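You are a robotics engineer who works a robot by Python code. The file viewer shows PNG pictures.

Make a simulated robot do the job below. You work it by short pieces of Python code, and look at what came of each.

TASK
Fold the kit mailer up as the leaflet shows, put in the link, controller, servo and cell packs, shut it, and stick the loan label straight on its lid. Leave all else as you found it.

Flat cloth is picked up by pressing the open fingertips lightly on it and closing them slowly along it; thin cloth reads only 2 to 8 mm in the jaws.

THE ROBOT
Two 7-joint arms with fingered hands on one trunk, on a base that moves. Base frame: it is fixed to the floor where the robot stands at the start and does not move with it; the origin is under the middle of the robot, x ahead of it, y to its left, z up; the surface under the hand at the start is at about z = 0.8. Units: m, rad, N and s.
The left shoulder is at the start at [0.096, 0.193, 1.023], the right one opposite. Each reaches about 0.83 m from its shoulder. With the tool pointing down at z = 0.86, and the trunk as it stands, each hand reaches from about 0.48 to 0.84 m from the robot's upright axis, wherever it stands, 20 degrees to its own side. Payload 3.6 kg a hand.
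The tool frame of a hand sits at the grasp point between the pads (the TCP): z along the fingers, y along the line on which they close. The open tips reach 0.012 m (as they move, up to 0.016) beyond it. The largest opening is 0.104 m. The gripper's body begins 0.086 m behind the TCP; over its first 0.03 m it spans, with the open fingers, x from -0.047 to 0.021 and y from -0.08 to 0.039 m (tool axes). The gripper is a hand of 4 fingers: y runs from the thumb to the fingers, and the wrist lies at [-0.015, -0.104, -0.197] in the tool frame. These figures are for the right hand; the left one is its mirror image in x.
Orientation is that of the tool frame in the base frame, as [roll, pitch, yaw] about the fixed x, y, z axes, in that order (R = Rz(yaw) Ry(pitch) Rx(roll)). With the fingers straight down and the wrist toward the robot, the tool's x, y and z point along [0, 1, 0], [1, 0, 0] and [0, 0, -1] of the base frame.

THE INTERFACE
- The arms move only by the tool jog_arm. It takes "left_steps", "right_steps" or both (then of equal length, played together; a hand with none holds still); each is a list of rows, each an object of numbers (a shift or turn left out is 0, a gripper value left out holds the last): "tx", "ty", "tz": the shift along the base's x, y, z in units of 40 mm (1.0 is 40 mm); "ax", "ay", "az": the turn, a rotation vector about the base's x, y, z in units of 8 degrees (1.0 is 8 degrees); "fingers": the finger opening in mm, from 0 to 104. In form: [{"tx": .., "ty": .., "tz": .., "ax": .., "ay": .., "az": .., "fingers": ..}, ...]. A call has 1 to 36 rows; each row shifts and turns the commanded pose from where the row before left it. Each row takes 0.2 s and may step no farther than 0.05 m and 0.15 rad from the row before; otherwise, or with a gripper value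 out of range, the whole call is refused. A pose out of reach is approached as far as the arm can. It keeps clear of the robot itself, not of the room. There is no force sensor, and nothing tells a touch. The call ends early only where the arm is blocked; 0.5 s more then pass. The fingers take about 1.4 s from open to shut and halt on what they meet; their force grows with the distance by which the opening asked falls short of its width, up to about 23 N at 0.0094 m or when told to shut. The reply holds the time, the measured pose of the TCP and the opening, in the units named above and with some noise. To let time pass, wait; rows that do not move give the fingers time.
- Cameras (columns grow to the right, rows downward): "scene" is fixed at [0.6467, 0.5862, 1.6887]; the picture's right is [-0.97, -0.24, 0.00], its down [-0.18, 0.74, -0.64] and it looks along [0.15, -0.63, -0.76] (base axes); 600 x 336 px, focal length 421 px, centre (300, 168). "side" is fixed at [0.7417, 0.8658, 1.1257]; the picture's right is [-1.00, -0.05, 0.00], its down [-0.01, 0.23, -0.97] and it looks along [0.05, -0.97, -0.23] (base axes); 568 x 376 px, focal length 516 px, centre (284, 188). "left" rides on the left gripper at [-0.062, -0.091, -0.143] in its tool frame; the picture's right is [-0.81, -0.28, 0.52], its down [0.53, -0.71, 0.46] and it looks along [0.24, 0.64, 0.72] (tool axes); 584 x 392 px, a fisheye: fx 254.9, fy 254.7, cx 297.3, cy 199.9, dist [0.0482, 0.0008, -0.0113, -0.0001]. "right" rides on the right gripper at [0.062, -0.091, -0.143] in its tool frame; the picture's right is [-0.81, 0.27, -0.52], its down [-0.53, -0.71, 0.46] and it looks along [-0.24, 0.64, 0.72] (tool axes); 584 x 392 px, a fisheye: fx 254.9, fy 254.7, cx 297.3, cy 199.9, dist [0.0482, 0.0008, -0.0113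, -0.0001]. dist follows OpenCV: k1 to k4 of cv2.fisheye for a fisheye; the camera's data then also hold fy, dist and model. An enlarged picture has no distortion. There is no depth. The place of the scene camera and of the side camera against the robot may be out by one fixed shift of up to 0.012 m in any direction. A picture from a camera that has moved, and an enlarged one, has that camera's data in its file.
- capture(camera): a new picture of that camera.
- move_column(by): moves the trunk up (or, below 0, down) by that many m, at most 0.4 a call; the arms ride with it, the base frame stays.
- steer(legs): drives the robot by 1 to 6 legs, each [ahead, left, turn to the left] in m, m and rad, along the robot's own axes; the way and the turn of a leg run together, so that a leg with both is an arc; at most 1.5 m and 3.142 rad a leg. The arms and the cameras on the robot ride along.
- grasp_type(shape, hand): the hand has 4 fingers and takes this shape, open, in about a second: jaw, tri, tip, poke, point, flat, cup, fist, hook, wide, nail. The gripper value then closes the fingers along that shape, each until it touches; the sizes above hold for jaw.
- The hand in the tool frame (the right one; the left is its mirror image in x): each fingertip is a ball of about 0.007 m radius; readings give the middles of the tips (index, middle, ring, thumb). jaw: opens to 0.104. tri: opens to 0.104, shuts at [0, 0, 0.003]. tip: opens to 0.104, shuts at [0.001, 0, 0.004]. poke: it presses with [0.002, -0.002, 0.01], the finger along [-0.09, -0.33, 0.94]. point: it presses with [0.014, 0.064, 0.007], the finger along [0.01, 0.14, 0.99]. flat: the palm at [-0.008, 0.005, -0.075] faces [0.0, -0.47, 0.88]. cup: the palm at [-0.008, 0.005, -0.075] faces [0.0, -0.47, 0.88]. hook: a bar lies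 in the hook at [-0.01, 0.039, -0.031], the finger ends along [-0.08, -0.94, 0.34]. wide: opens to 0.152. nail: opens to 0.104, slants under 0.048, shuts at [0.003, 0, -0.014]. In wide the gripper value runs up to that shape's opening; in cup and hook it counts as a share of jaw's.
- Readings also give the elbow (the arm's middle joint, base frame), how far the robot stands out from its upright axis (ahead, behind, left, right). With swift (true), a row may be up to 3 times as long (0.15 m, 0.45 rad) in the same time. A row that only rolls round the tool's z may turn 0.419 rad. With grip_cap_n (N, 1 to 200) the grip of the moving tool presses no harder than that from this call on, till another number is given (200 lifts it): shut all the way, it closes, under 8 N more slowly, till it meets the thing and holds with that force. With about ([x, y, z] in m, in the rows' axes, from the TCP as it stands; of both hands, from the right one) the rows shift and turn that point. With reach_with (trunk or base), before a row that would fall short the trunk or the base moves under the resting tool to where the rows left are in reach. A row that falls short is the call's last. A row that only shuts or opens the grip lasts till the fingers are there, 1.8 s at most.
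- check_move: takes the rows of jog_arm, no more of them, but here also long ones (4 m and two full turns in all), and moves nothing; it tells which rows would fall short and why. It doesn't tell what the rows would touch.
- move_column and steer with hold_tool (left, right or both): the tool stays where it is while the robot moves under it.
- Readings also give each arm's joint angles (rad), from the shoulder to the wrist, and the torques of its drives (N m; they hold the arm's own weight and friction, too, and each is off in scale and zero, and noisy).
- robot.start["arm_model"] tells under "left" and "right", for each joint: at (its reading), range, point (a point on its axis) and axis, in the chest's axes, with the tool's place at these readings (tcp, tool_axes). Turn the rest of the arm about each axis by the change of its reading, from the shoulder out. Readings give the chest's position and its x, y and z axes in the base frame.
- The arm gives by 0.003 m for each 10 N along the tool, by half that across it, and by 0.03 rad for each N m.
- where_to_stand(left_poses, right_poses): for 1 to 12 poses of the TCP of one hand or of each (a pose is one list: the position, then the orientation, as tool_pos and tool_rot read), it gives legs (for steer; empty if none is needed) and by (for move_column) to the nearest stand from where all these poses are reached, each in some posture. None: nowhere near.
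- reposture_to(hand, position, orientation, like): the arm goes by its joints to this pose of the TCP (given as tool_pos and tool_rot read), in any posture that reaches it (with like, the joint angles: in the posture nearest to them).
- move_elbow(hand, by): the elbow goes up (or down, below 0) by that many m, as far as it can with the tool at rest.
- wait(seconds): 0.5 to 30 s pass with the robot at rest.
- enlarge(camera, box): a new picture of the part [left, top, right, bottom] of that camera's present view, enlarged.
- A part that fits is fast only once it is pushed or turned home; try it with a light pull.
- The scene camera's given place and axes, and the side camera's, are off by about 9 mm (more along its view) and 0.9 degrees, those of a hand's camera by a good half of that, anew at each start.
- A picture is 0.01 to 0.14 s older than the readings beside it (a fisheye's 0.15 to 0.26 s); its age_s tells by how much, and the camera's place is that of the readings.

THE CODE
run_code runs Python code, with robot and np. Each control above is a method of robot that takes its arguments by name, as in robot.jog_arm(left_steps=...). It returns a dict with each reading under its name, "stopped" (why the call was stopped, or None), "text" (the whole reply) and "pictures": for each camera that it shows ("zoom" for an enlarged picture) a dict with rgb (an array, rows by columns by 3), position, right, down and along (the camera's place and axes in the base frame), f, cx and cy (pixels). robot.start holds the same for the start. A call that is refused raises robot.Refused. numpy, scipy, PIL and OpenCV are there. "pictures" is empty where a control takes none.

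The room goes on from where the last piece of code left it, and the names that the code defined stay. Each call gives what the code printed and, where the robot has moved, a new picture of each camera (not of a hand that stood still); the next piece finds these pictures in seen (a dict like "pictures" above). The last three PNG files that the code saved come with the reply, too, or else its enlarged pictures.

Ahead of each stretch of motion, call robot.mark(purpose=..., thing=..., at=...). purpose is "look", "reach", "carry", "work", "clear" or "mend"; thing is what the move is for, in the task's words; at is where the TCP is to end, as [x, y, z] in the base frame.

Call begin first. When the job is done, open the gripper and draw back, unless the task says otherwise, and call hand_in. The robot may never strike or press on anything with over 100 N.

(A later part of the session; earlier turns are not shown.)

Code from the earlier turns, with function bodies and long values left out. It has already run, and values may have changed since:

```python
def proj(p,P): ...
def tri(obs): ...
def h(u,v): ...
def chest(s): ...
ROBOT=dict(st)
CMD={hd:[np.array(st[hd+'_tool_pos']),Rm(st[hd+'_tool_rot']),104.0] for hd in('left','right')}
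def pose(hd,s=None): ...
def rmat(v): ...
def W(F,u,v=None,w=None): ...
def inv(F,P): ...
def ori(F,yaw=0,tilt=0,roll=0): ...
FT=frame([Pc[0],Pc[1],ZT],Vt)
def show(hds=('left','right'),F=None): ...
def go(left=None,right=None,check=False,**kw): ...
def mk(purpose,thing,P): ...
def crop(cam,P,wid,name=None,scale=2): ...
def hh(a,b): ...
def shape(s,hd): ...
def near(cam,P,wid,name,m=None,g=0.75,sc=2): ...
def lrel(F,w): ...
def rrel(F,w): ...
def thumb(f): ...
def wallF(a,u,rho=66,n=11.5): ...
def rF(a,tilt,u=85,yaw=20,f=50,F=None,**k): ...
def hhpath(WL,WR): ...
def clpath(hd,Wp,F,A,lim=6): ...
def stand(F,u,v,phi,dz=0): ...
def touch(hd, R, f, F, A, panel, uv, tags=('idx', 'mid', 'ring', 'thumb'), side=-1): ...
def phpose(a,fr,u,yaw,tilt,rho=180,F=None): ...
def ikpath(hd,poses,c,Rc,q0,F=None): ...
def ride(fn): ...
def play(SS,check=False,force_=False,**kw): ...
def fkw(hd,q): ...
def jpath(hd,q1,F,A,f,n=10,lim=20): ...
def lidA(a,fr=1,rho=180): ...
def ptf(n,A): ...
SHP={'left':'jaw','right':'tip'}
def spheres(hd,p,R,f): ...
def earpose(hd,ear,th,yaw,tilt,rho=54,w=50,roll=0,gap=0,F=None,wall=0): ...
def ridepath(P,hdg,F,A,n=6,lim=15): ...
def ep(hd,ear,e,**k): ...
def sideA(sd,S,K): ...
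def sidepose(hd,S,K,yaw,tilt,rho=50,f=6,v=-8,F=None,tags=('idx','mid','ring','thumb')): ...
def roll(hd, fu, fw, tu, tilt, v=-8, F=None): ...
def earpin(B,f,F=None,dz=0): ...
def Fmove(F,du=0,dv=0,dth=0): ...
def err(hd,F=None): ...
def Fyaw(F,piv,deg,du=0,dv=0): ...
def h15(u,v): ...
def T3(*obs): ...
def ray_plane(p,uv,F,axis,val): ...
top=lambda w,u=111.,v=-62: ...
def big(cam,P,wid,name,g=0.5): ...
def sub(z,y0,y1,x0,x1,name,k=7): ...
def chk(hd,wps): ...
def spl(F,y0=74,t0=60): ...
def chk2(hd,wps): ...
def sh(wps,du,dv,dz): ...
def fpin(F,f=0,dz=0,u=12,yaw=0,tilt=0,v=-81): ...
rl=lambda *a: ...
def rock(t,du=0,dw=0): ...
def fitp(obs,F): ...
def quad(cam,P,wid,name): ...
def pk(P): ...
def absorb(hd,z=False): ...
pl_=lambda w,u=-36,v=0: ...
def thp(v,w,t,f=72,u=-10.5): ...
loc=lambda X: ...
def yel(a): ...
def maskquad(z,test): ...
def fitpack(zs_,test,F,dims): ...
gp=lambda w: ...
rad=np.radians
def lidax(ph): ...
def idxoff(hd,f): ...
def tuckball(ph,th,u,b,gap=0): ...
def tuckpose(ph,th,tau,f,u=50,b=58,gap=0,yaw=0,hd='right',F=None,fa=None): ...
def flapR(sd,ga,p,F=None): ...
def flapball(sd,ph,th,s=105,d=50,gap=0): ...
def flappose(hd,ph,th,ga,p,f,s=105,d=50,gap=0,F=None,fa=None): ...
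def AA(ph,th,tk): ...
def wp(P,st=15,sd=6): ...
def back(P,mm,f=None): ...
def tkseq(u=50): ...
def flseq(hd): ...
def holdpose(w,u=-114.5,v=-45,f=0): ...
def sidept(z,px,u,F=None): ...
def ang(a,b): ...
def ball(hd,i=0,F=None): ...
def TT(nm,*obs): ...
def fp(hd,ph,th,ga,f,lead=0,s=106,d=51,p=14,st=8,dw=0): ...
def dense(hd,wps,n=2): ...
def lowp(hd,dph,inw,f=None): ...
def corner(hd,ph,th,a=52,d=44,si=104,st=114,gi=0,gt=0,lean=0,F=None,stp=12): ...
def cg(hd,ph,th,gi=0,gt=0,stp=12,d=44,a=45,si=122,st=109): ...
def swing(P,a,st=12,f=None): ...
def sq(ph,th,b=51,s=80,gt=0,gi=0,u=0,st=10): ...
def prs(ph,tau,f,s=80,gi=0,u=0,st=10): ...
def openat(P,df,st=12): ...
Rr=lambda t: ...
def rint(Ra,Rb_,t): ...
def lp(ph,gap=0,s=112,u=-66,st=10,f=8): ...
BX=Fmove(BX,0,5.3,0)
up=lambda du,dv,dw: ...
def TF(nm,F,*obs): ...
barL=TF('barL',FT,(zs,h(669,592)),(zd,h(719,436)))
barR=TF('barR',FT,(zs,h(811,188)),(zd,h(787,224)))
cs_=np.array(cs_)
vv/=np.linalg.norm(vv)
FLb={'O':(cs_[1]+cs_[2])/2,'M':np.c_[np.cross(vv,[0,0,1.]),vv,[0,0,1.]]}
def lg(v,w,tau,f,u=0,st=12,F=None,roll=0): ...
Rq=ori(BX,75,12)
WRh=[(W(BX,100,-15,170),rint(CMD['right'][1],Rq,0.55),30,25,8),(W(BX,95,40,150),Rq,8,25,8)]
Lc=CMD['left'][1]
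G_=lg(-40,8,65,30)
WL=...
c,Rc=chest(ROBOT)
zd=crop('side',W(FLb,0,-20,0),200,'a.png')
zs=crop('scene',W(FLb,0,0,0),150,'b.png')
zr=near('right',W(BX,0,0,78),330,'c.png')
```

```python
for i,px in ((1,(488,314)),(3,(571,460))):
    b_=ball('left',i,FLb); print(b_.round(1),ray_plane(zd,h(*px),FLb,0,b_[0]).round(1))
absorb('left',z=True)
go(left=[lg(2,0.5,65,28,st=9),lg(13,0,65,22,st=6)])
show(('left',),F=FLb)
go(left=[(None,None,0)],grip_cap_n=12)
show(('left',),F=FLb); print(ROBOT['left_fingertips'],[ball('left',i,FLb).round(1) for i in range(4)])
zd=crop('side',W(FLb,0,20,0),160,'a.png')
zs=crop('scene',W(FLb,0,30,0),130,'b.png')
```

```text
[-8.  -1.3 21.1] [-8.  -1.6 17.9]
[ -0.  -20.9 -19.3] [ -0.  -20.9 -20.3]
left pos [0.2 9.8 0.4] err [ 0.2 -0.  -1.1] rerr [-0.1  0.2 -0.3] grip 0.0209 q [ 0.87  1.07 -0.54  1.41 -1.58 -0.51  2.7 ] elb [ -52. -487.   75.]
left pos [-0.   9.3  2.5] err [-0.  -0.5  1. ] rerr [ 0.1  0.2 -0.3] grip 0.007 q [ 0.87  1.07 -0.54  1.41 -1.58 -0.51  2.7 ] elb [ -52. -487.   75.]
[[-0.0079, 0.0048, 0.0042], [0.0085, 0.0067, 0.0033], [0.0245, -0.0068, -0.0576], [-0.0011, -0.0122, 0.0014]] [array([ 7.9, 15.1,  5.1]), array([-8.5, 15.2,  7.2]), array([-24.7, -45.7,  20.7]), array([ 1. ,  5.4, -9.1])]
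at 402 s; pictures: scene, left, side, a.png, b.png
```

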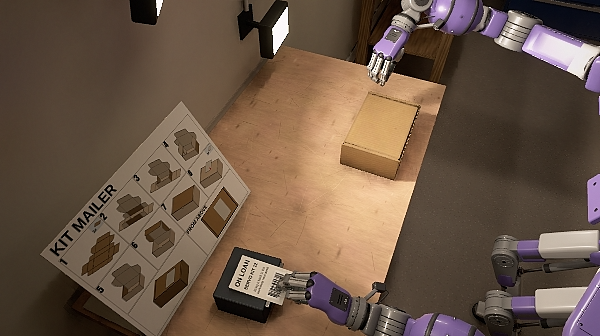

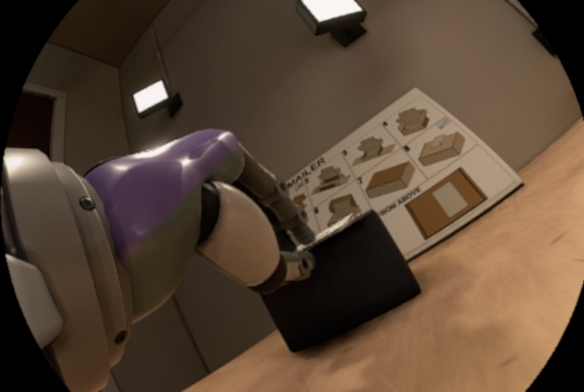

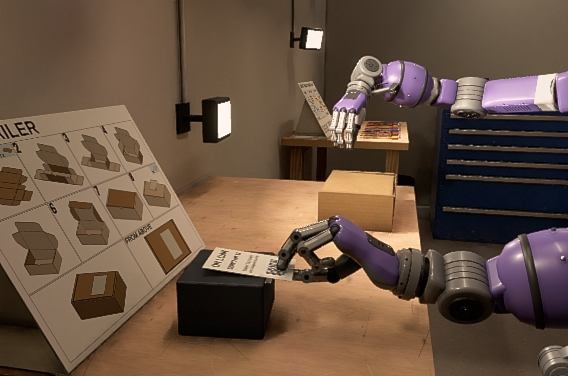

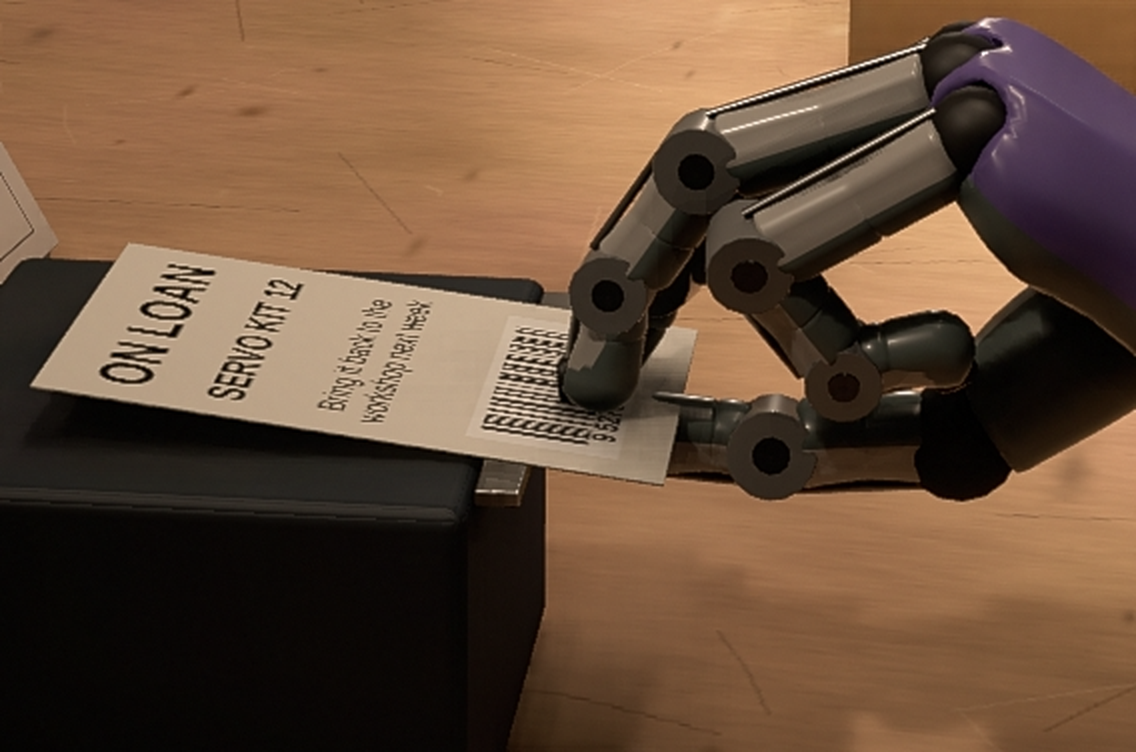

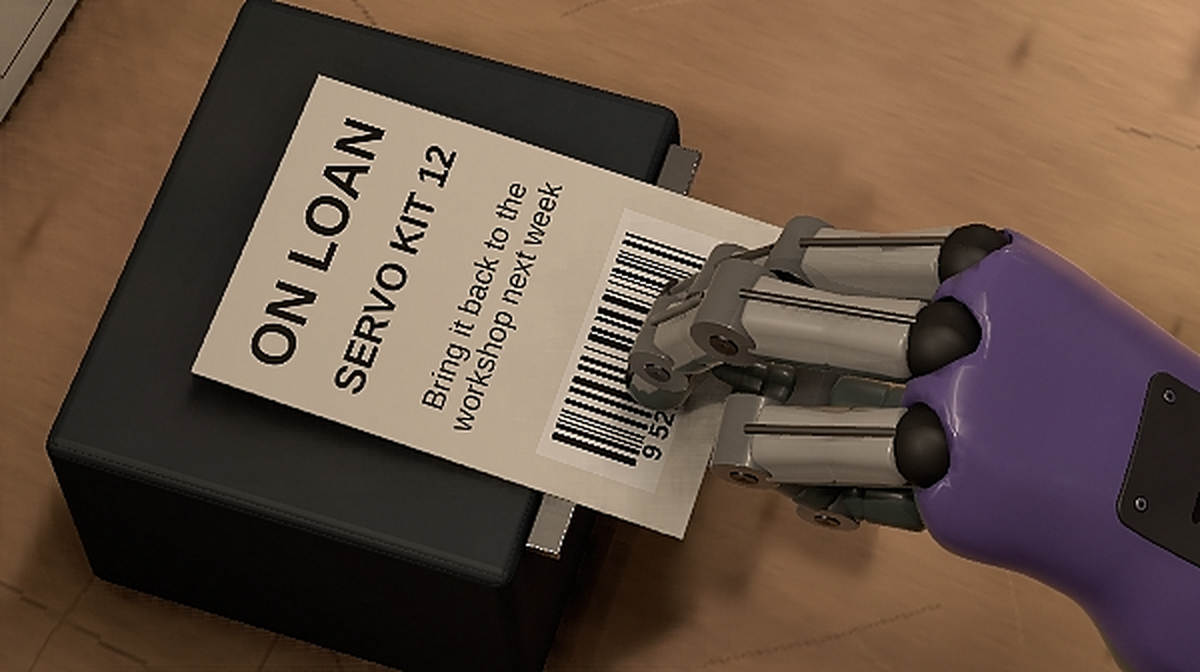

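```python
mk('carry','loan label',W(BX,0,-46,94))
go(left=[lg(13,6,65.5,0,st=2.5),lg(11,16,68,0,st=5),lg(6,36,74,0,st=9)])
show(('left',),F=FLb); print(ROBOT['left_fingertips'],[ball('left',i,FLb).round(1) for i in range(4)])
zd=crop('side',W(FLb,0,20,20),170,'a.png')
zs=crop('scene',W(FLb,0,30,20),130,'b.png')
```

```text
left pos [-0.5  2.3 37.2] err [-0.5 -0.3  0.2] rerr [-0.1  0.2 -0.2] grip 0.0001 q [ 0.86  1.08 -0.53  1.43 -1.68 -0.65  2.78] elb [ -53. -491.   77.]
[[-0.0086, 0.0013, 0.0026], [0.0094, 0.0015, 0.0027], [0.0254, -0.0052, -0.0658], [0.0, -0.0105, 0.0016]] [array([ 8.1,  5.1, 37.7]), array([-9.9,  5.3, 37.9]), array([-26.1, -62.3,  50.6]), array([-0.5,  0.9, 26.7])]
at 404 s; pictures: scene, left, side, a.png, b.png
```

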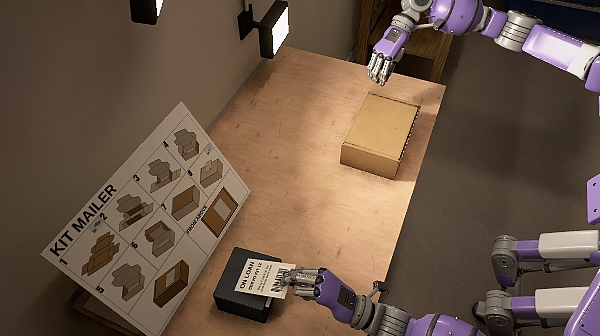

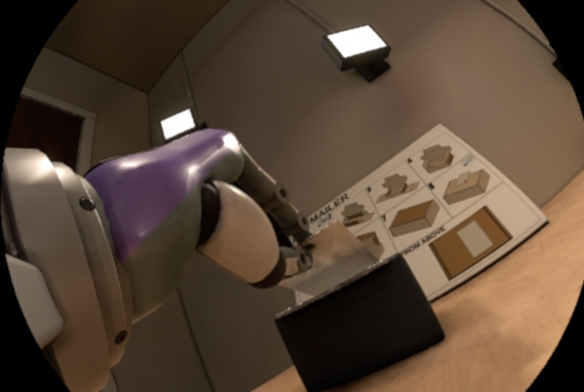

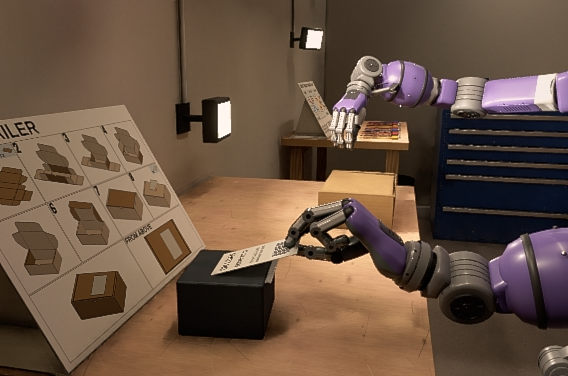

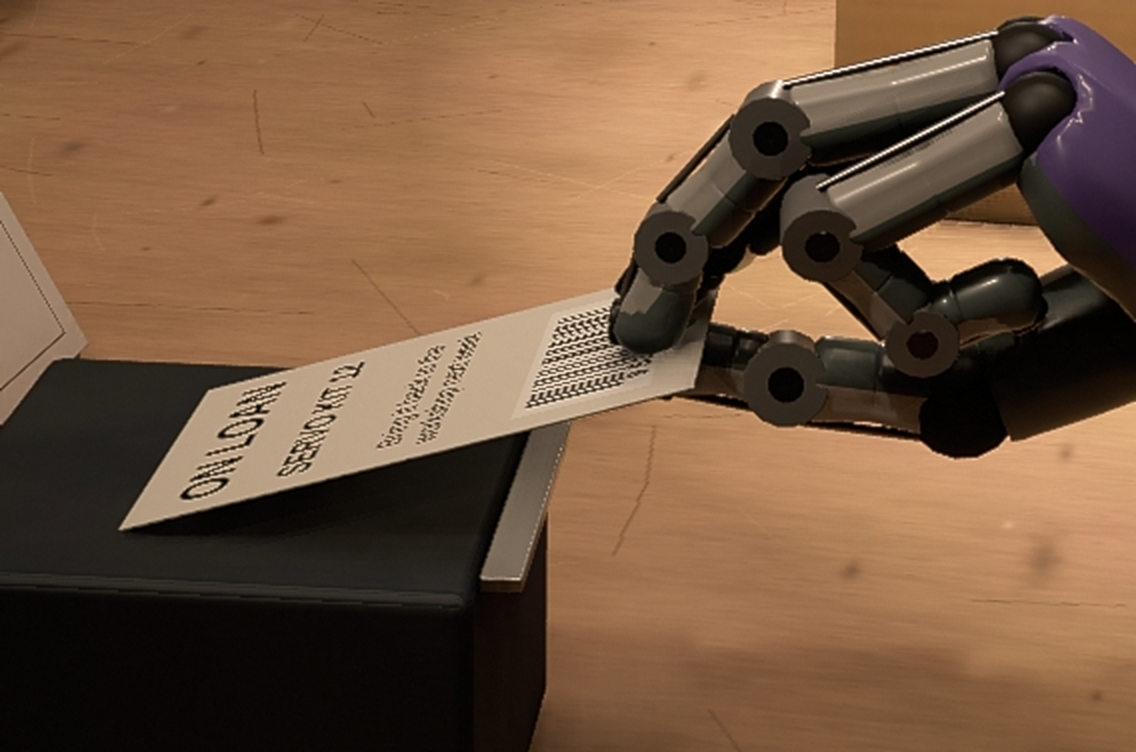

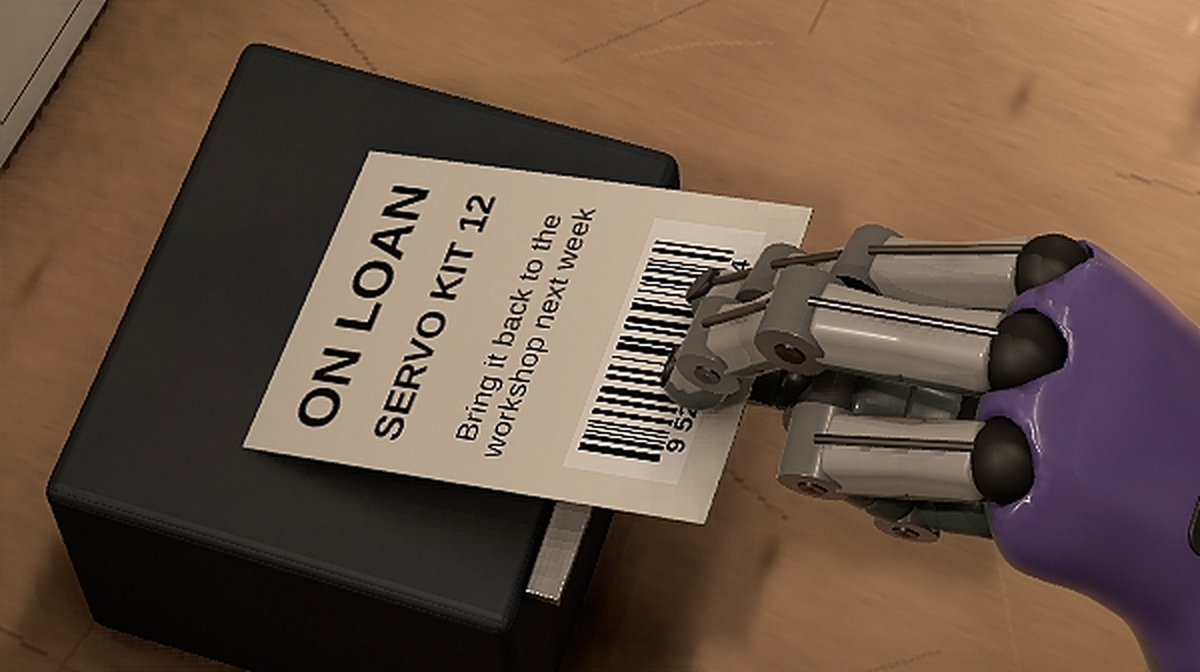

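```python
go(left=[lg(0,58,80,0,st=11),lg(-14,78,84,0,st=14,u=8)])
show(('left',),F=FLb); print(ROBOT['left_fingertips'])
Pc=W(FLb,8,25,68)
zd=crop('side',Pc,150,'a.png')
zs=crop('scene',Pc,120,'b.png')
zs3=crop('scene',W(BX,0,0,70),150,'c.png')
```

```text
left pos [  9.3 -17.9  78.4] err [ 1.3 -0.4  0. ] rerr [-0.1  0.1  0. ] grip 0.0001 q [ 0.8   1.09 -0.49  1.5  -1.72 -0.82  2.78] elb [ -55. -497.   78.]
[[-0.0086, 0.0013, 0.0026], [0.0094, 0.0015, 0.0027], [0.0254, -0.0052, -0.0658], [0.0, -0.0105, 0.0016]]
at 405 s; pictures: scene, left, side, a.png, b.png, c.png
```

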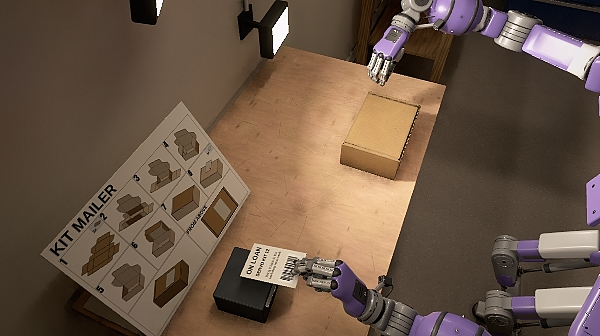

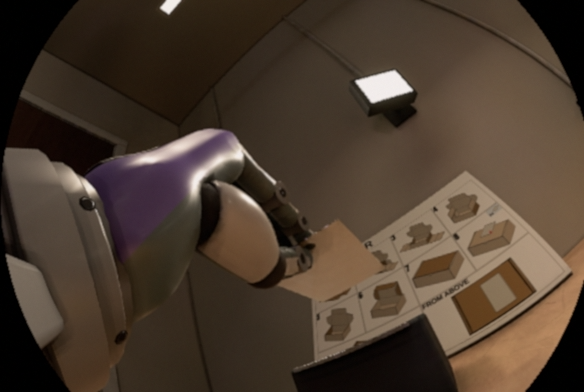

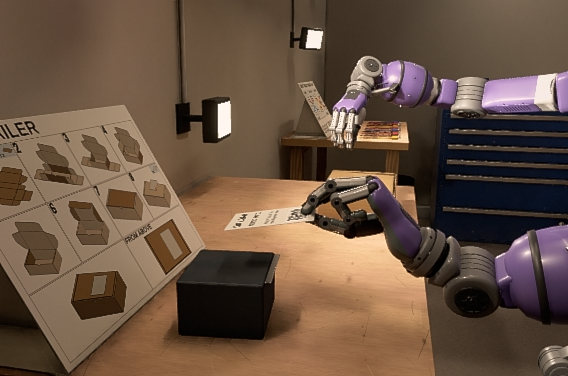

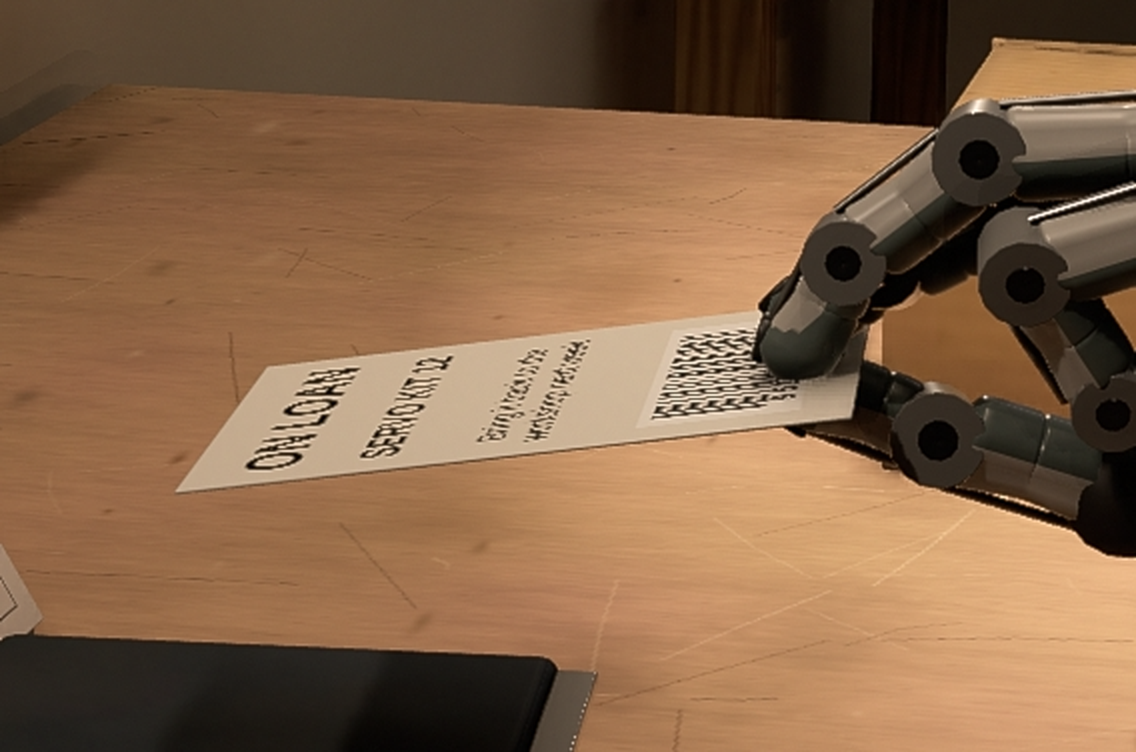

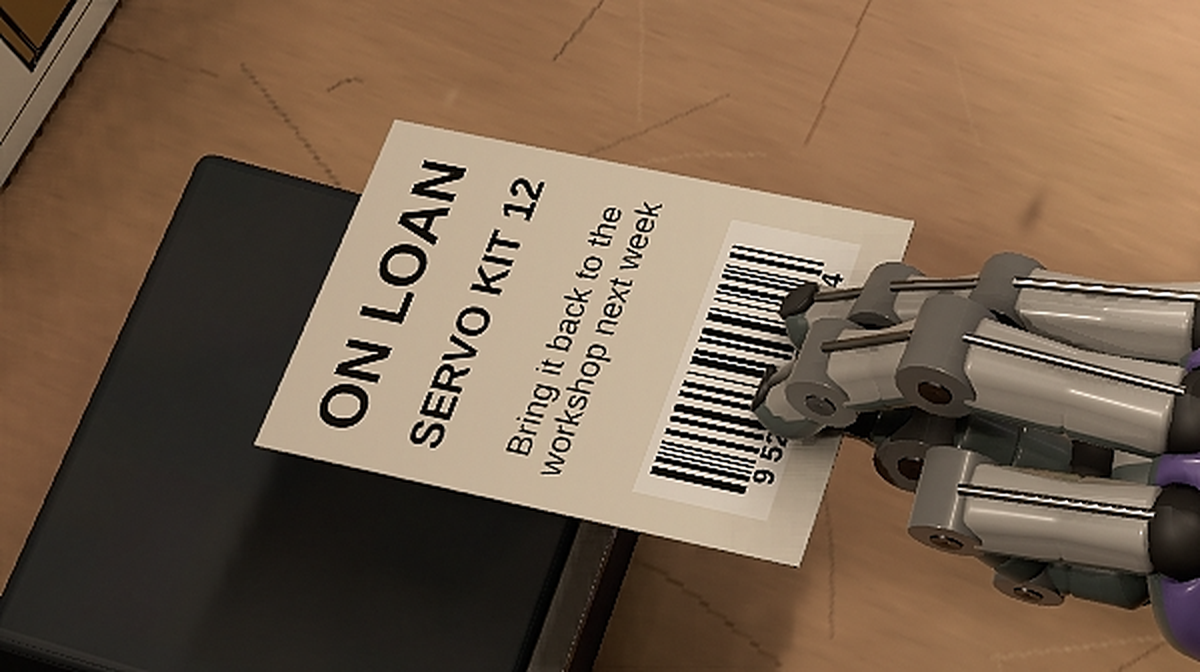

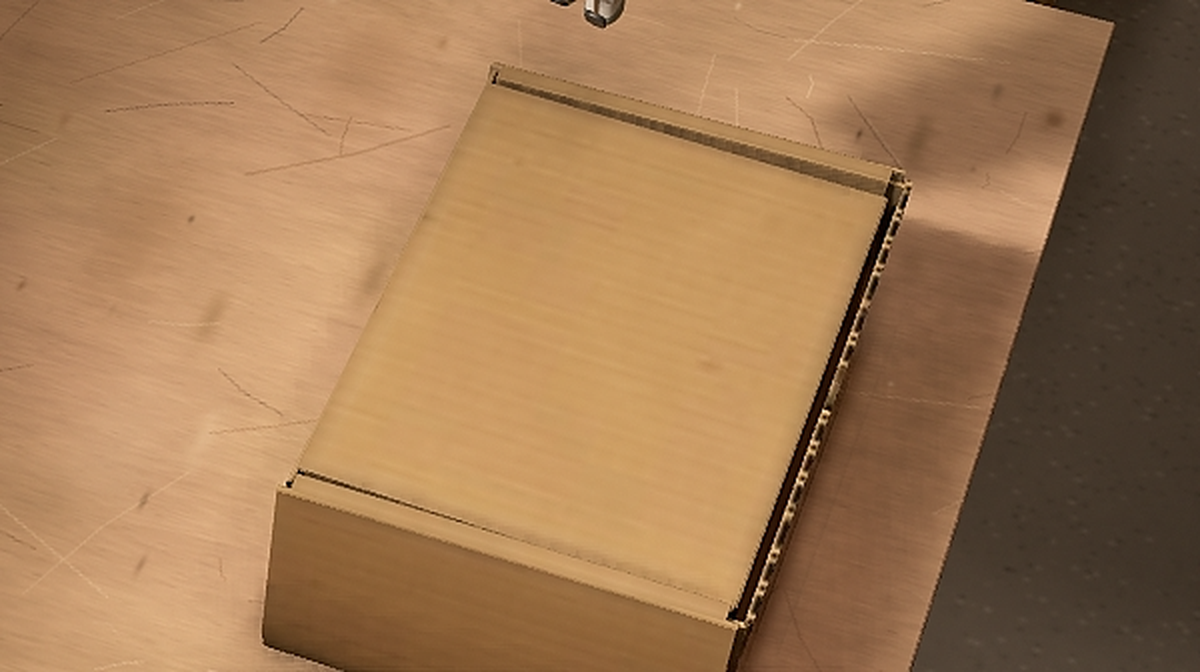

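```python
pT,RT=pose('left')[:2]
fR=TF('farR',FLb,(zs,h(395,120)),(zd,h(268,367))); fL=TF('farL',FLb,(zs,h(254,444)),(zd,h(176,493))); nL=TF('nearL',FLb,(zs,h(799,567)),(zd,h(852,420)))
ey=(fL-nL)/np.linalg.norm(fL-nL); ex=(fR-fL); ex-=ey*(ex@ey); ex/=np.linalg.norm(ex); ez=np.cross(ex,ey)
print(np.linalg.norm(fL-nL),np.linalg.norm(fR-fL))
Lc_=(fR+nL)/2; LR=np.c_[ex,ey,ez]
Lin=(RT.T@(Lc_-pT),RT.T@LR); print((Lin[0]*1000).round(1),Lin[1].round(3))
print('nearR proj',proj(zs,Lc_+ex*0.038-ey*0.057)*2)
lidc=[TF('BR',BX,(zs3,h(493,84)),(zr,h15(659,638))),TF('FR',BX,(zs3,h(887,198)),(zr,h15(334,589))),TF('FL',BX,(zs3,h(729,605)),(zr,h15(479,318))),TF('BL',BX,(zs3,h(301,469)),(zr,h15(645,396)))]
for px,w_ in [((493,84),79),((887,198),75),((729,605),75),((301,469),79),((495,64),79),((904,170),79),((737,629),79),((278,490),79)]: print(ray_plane(zs3,h(*px),BX,2,w_).round(1))
```

```text
farR [48.1 86.2 56.9] [0. 0.]
farL [-27.7  87.2  56.4] [0.1 0.1]
nearL [-28.8 -25.6  74. ] [0.2 0.2]
0.11415724117401171 0.07572836952251169
[-0.4 -7.8 49.3] [[-1.    -0.011  0.007]
 [ 0.007 -0.048  0.999]
 [-0.01   0.999  0.048]]
nearR proj [914.30971609 221.52765089]
BR [105.6  76.   78.3] [0.2 0.2]
FR [109.8 -72.6  73.7] [0. 0.]
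FL [-106.6  -75.6   76.1] [0.5 0.5]
BL [-110.3   70.6   79.1] [0.5 0.5]
[104.7  75.7  79. ]
[108.3 -72.7  75. ]
[-105.7  -75.1   75. ]
[-110.    71.1   79. ]
[115.9  78.7  79. ]
[120.9 -74.8  79. ]
[-118.3  -80.6   79. ]
[-122.1   74.7   79. ]
at 405 s; pictures: none, as the robot has not moved
```

```python
BX=Fmove(BX,-0.5,-0.3,1.35)
LD={'O':W(BX,0,0,76.9),'M':BX['M']@rmat(np.array([rad(1.45),0,0]))}
def lab(beta,hgt,du=0,dv=0,f=0,st=12,yaw=0):
    Rl_=LD['M']@rmat(np.array([0,0,rad(yaw)]))@rmat(np.array([-rad(beta),0,0]))
    c_l=W(LD,du,57+dv,hgt+0.4)-Rl_[:,1]*0.057
    Rt=Rl_@Lin[1].T
    return (c_l-Rt@Lin[0],Rt,f,st,6)
E=lab(13,0); print(inv(BX,E[0]),np.degrees(np.arccos(-E[1][2,2])))
WL=[(W(FT,-760,135,168),rint(CMD['left'][1],E[1],0.3),0,34,6),(W(FT,-560,100,165),rint(CMD['left'][1],E[1],0.7),0,42,6),lab(11,42,du=-70,st=36),lab(12,24,du=-12,st=22),lab(13,12,st=9)]
clpath('left',WL+[E],BX,AA(91.5,90,90),8); print(chk2('left',WL+[E]))
def rp(u,v,hgt,st=10,f=8):
    # right thumb's ball centre over lid point (u,v); hgt 0 = nail on the lid
    return (W(LD,u,v,hgt+11)-Rq@np.array([0,-f/2-8,3.])/1000,Rq,f,st,6)
Rq=ori(BX,80,12)
print(hh(E[:3],rp(6,45,0)[:3]),hh(E[:3],rp(6,0,0)[:3]))
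mk('carry','loan label',E[0])
go(left=WL)
show(F=BX); print(ROBOT['left_fingertips'])
zd=crop('side',W(BX,0,-10,95),110,'a.png')
zs=crop('scene',W(BX,0,0,85),130,'b.png')
zr=near('right',W(BX,0,0,85),260,'c.png')
```

```text
[  0.18062071 -46.40718005 105.37234457] 81.21673874779262
  left 19 thumb-F:3 thumb-lid:5 thumb-tuck:5
20 every row is in reach
idx/thumb:68 idx/thumb:24
left pos [-1.00e-01 -4.88e+01  1.19e+02] err [-0.3 -2.1  1.6] rerr [ 0.  -0.1  0.1] grip 0.0 q [ 0.87  0.05 -1.01  1.69 -1.72 -1.01  1.58] elb [-257. -409.    6.]
right pos [ 97.3  37.4 149.4] err [ 0.9 -0.6 -0.6] rerr [ 0.1  0.  -0.2] grip 0.009 q [ 1.93  0.71 -1.07  1.11  1.95 -1.3  -0.97] elb [ 301. -263.  260.]
[[-0.0084, 0.0027, 0.004], [0.0094, 0.0015, 0.0027], [0.0254, -0.0052, -0.0658], [-0.0003, -0.0093, 0.0026]]
at 410 s; pictures: scene, left, side, a.png, b.png, c.png
```

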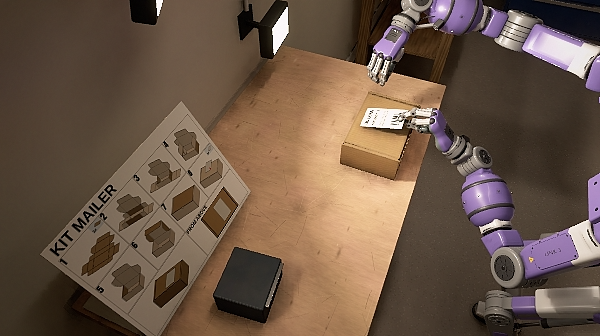

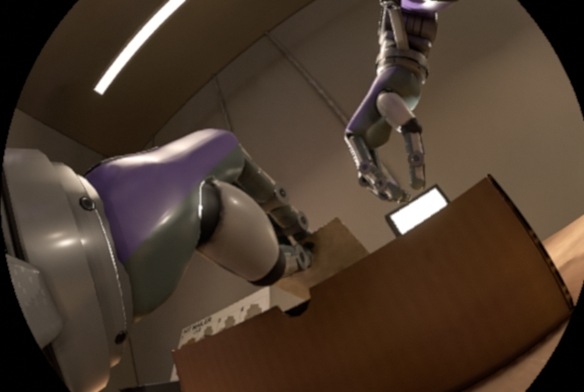

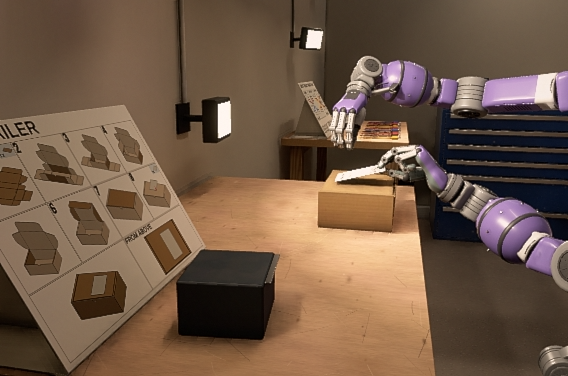

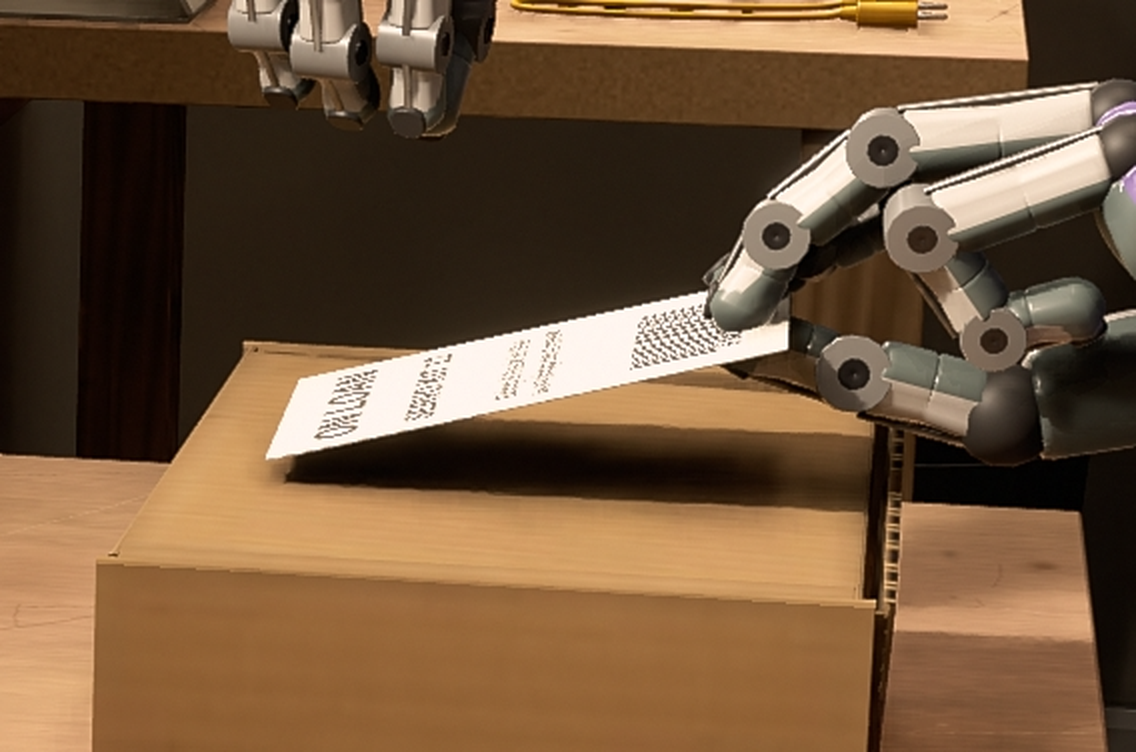

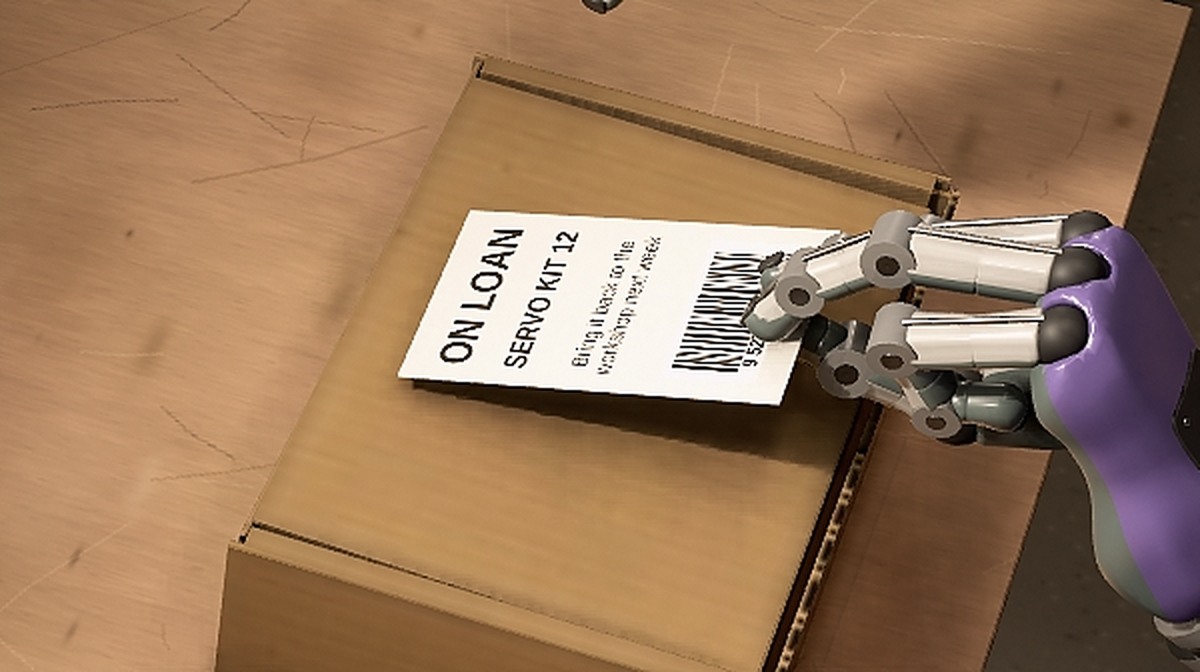

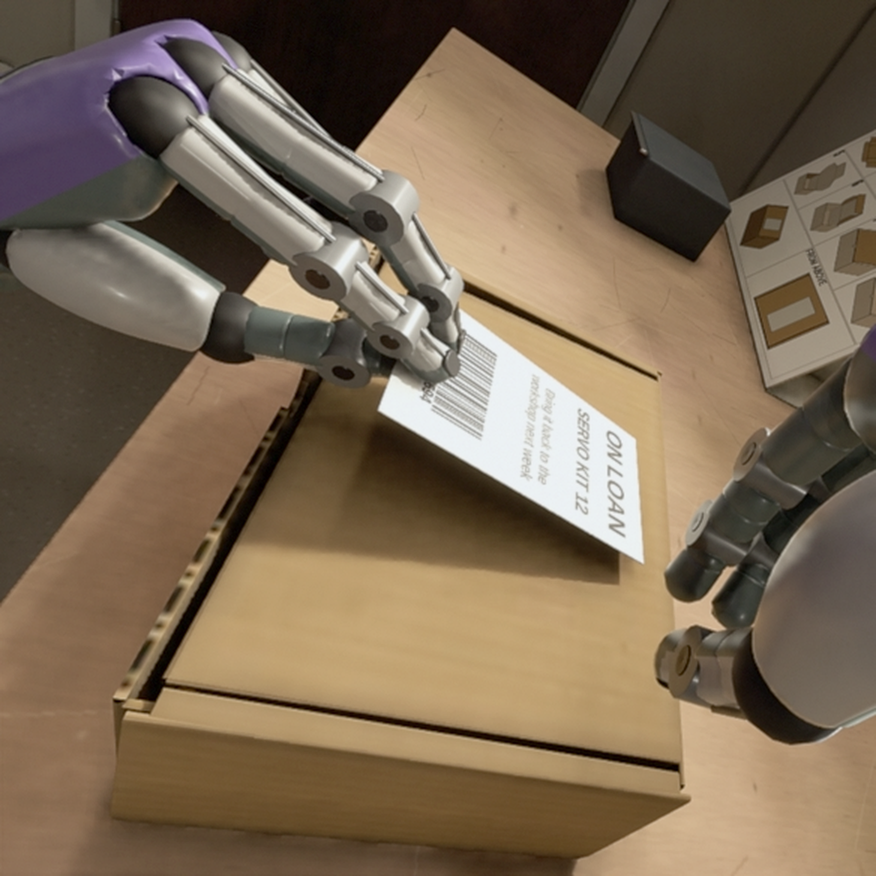

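```python
fR=TF('farR',LD,(zs,h(470,210)),(zd,h(298,379)),(zr,h15(643,563))); fL=TF('farL',LD,(zs,h(398,377)),(zd,h(266,459)),(zr,h15(635,416)))
nL=TF('nearL',LD,(zs,h(779,404)),(zd,h(787,350))); nR=TF('nearR',LD,(zs,h(840,230)),(zr,h15(378,409)))
TF('lidBR',LD,(zs,h(477,78)),(zr,h15(680,772))); TF('lidFR',LD,(zs,h(931,208)),(zr,h15(162,679)));TF('lidBL',LD,(zs,h(256,521)),(zr,h15(658,380)))
print([ball('left',i,LD).round(1) for i in range(4)])
for nm,px in [('IP bottom',(853,411)),('link',(920,432)),('MCP bottom',(1003,465))]: print(nm,ray_plane(zd,h(*px),LD,0,-5).round(1))
```

```text
farR [35.3 55.6  8.9] [0.7 0.9 0.8]
farL [-49.4  52.1  11. ] [3.  3.7 2. ]
nearL [-36.6 -55.2  37. ] [0.1 0.1]
nearR [ 36.5 -53.7  42.1] [0. 0.]
lidBR [110.7  74.9  -2.3] [0.9 0.9]
lidFR [ 1.08e+02 -7.54e+01 -1.00e-01] [0.4 0.4]
lidBL [-107.8   74.2    0.5] [0.2 0.2]
[array([  8.3, -43.2,  45.2]), array([ -9.5, -44.9,  44.4]), array([ -24.7, -113.7,   50.1]), array([  0.1, -46.8,  33.7])]
IP bottom [ -5.  -70.1  18.5]
link [ -5.  -84.7  14.9]
MCP bottom [  -5.  -102.9    9. ]
at 410 s; pictures: none, as the robot has not moved
```

```python
fR=TF('farR',LD,(zs,h(470,210)),(zd,h(298,379))); fL=TF('farL',LD,(zs,h(398,377)),(zd,h(266,459)))
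print(proj(zr,fL)*1.5,proj(zr,fR)*1.5,proj(zr,nL)*1.5)
ey=(fL-nL)/np.linalg.norm(fL-nL); ex=(fR-fL); print(np.linalg.norm(fL-nL),np.linalg.norm(ex)); ex-=ey*(ex@ey); ex/=np.linalg.norm(ex)
print((LD['M'].T@ex).round(3),(LD['M'].T@ey).round(3))
for px in [(477,78),(931,208),(256,521)]: print(ray_plane(zs,h(*px),LD,2,0).round(1))
```

```text
farR [37.8 55.6  7.4] [0.1 0.1]
farL [-38.8  53.8   4.9] [0. 0.]
[631.09011356 443.51945714] [639.53714966 570.49416502] [421.2703484  292.06649198]
0.11362802441556494 0.07665567759531587
[0.999 0.03  0.032] [-0.019  0.959 -0.283]
[107.3  73.6   0. ]
[107.8 -75.    0. ]
[-107.5   74.1    0. ]
at 410 s; pictures: none, as the robot has not moved
```

```python
pT,RT=pose('left')[:2]
LR=np.c_[ex,ey,np.cross(ex,ey)]; Lc_=(fR+fL)/2-ey*0.057
Lin=(RT.T@(Lc_-pT),RT.T@LR)
absorb('left',z=True); absorb('right',z=True)
E=lab(16,0,dv=-0.8); E2=(E[0]-[0,0,0.005],E[1],0,3,6)
print(inv(LD,E[0]),inv(LD,pT))
go(left=[lab(16,3,dv=-0.8,st=4),wp(E,3),E2],right=[rp(45,45,38,st=20),rp(8,45,14,st=14)])
show(F=LD); print([ball('left',i,LD).round(1) for i in range(4)],[ball('right',i,LD).round(1) for i in range(4)])
zd=crop('side',W(BX,0,-10,95),110,'a.png')
zs=crop('scene',W(BX,0,0,85),130,'b.png')
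```

```text
[ -1.40229142 -46.43035058  36.87073161] [ -0.09110827 -47.69723057  43.32082989]
left pos [ -1.2 -44.6  32.9] err [0.2 2.  1.1] rerr [-0.1 -0.1  0. ] grip 0.0 q [ 0.89  0.09 -1.04  1.68 -1.71 -1.01  1.62] elb [-272. -403.  -60.]
right pos [-3.8 47.  30.4] err [-0.8 -0.   0. ] rerr [-0.3 -0.1  0. ] grip 0.009 q [ 1.91  0.49 -1.14  1.01  1.93 -1.23 -1.01] elb [ 240. -227.  173.]
[array([  7.3, -40.3,  34.6]), array([-10.5, -41.5,  34.3]), array([ -27.5, -109.9,   40.1]), array([ -1.3, -43.6,  23.3])] [array([-16.9,  42.7,  28.5]), array([-12.8,  59.4,  29.7]), array([-10.9,  74.7,  32.4]), array([ 7.2, 45.6, 25.6])]
at 412 s; pictures: scene, right, left, side, a.png, b.png
```

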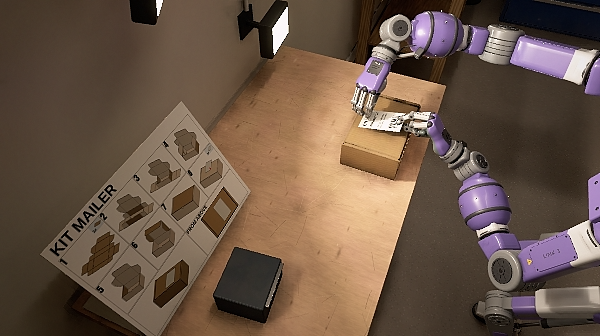

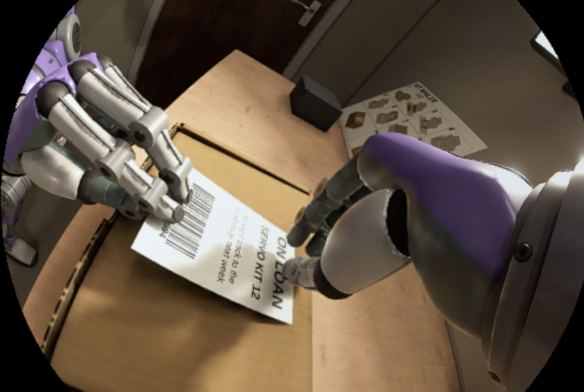

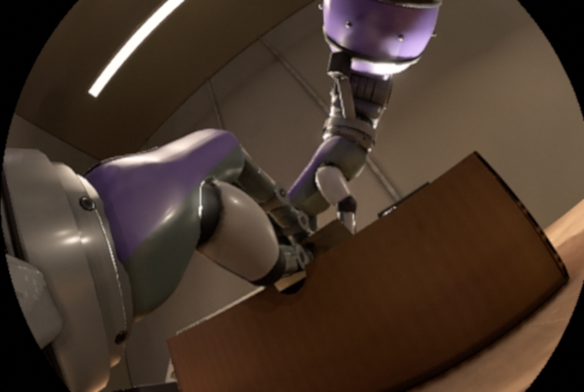

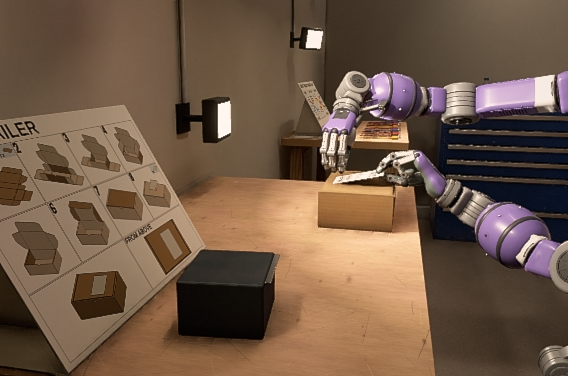

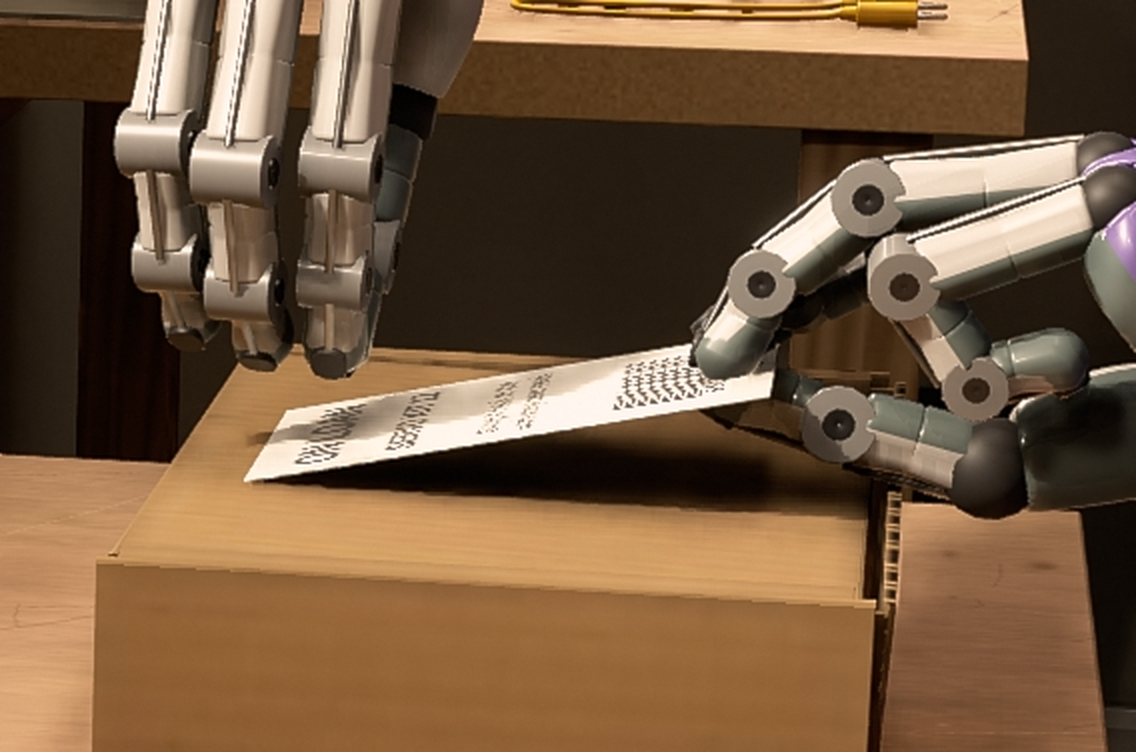

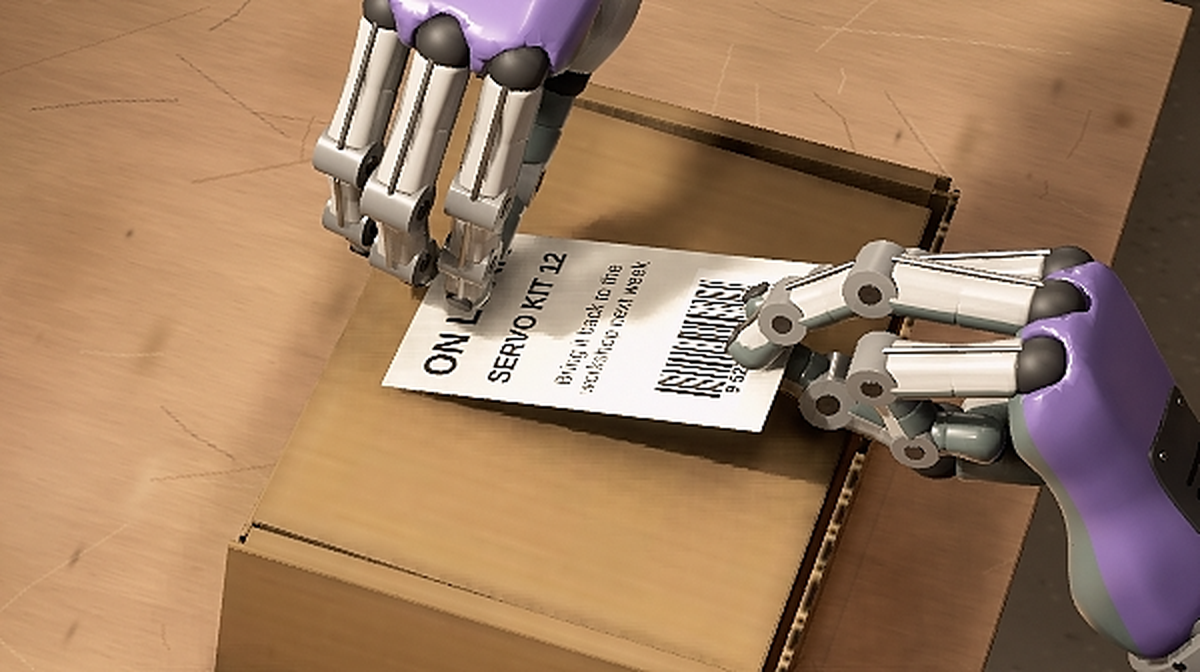

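```python
fL=TF('farL',LD,(zs,h(383,384)),(zd,h(244,482))); nL=TF('nearL',LD,(zs,h(761,432)),(zd,h(771,398)))
zr=near('right',W(LD,0,20,0),260,'c.png')
print('farR side',ray_plane(zd,h(286,411),LD,0,38).round(1))
for nm,px in [('IP bottom',(836,463)),('link',(900,484)),('MCP bottom',(990,517))]: print(nm,ray_plane(zd,h(*px),LD,0,-6).round(1))
```

```text
farL [-37.6  58.2  -0.9] [0.2 0.2]
nearL [-39.1 -52.7  26.9] [0.1 0.1]
farR side [38.  58.1 -0.4]
IP bottom [ -6.  -67.4   6.8]
link [ -6.  -81.4   3.3]
MCP bottom [  -6.  -101.1   -2.5]
at 412 s; pictures: c.png
```

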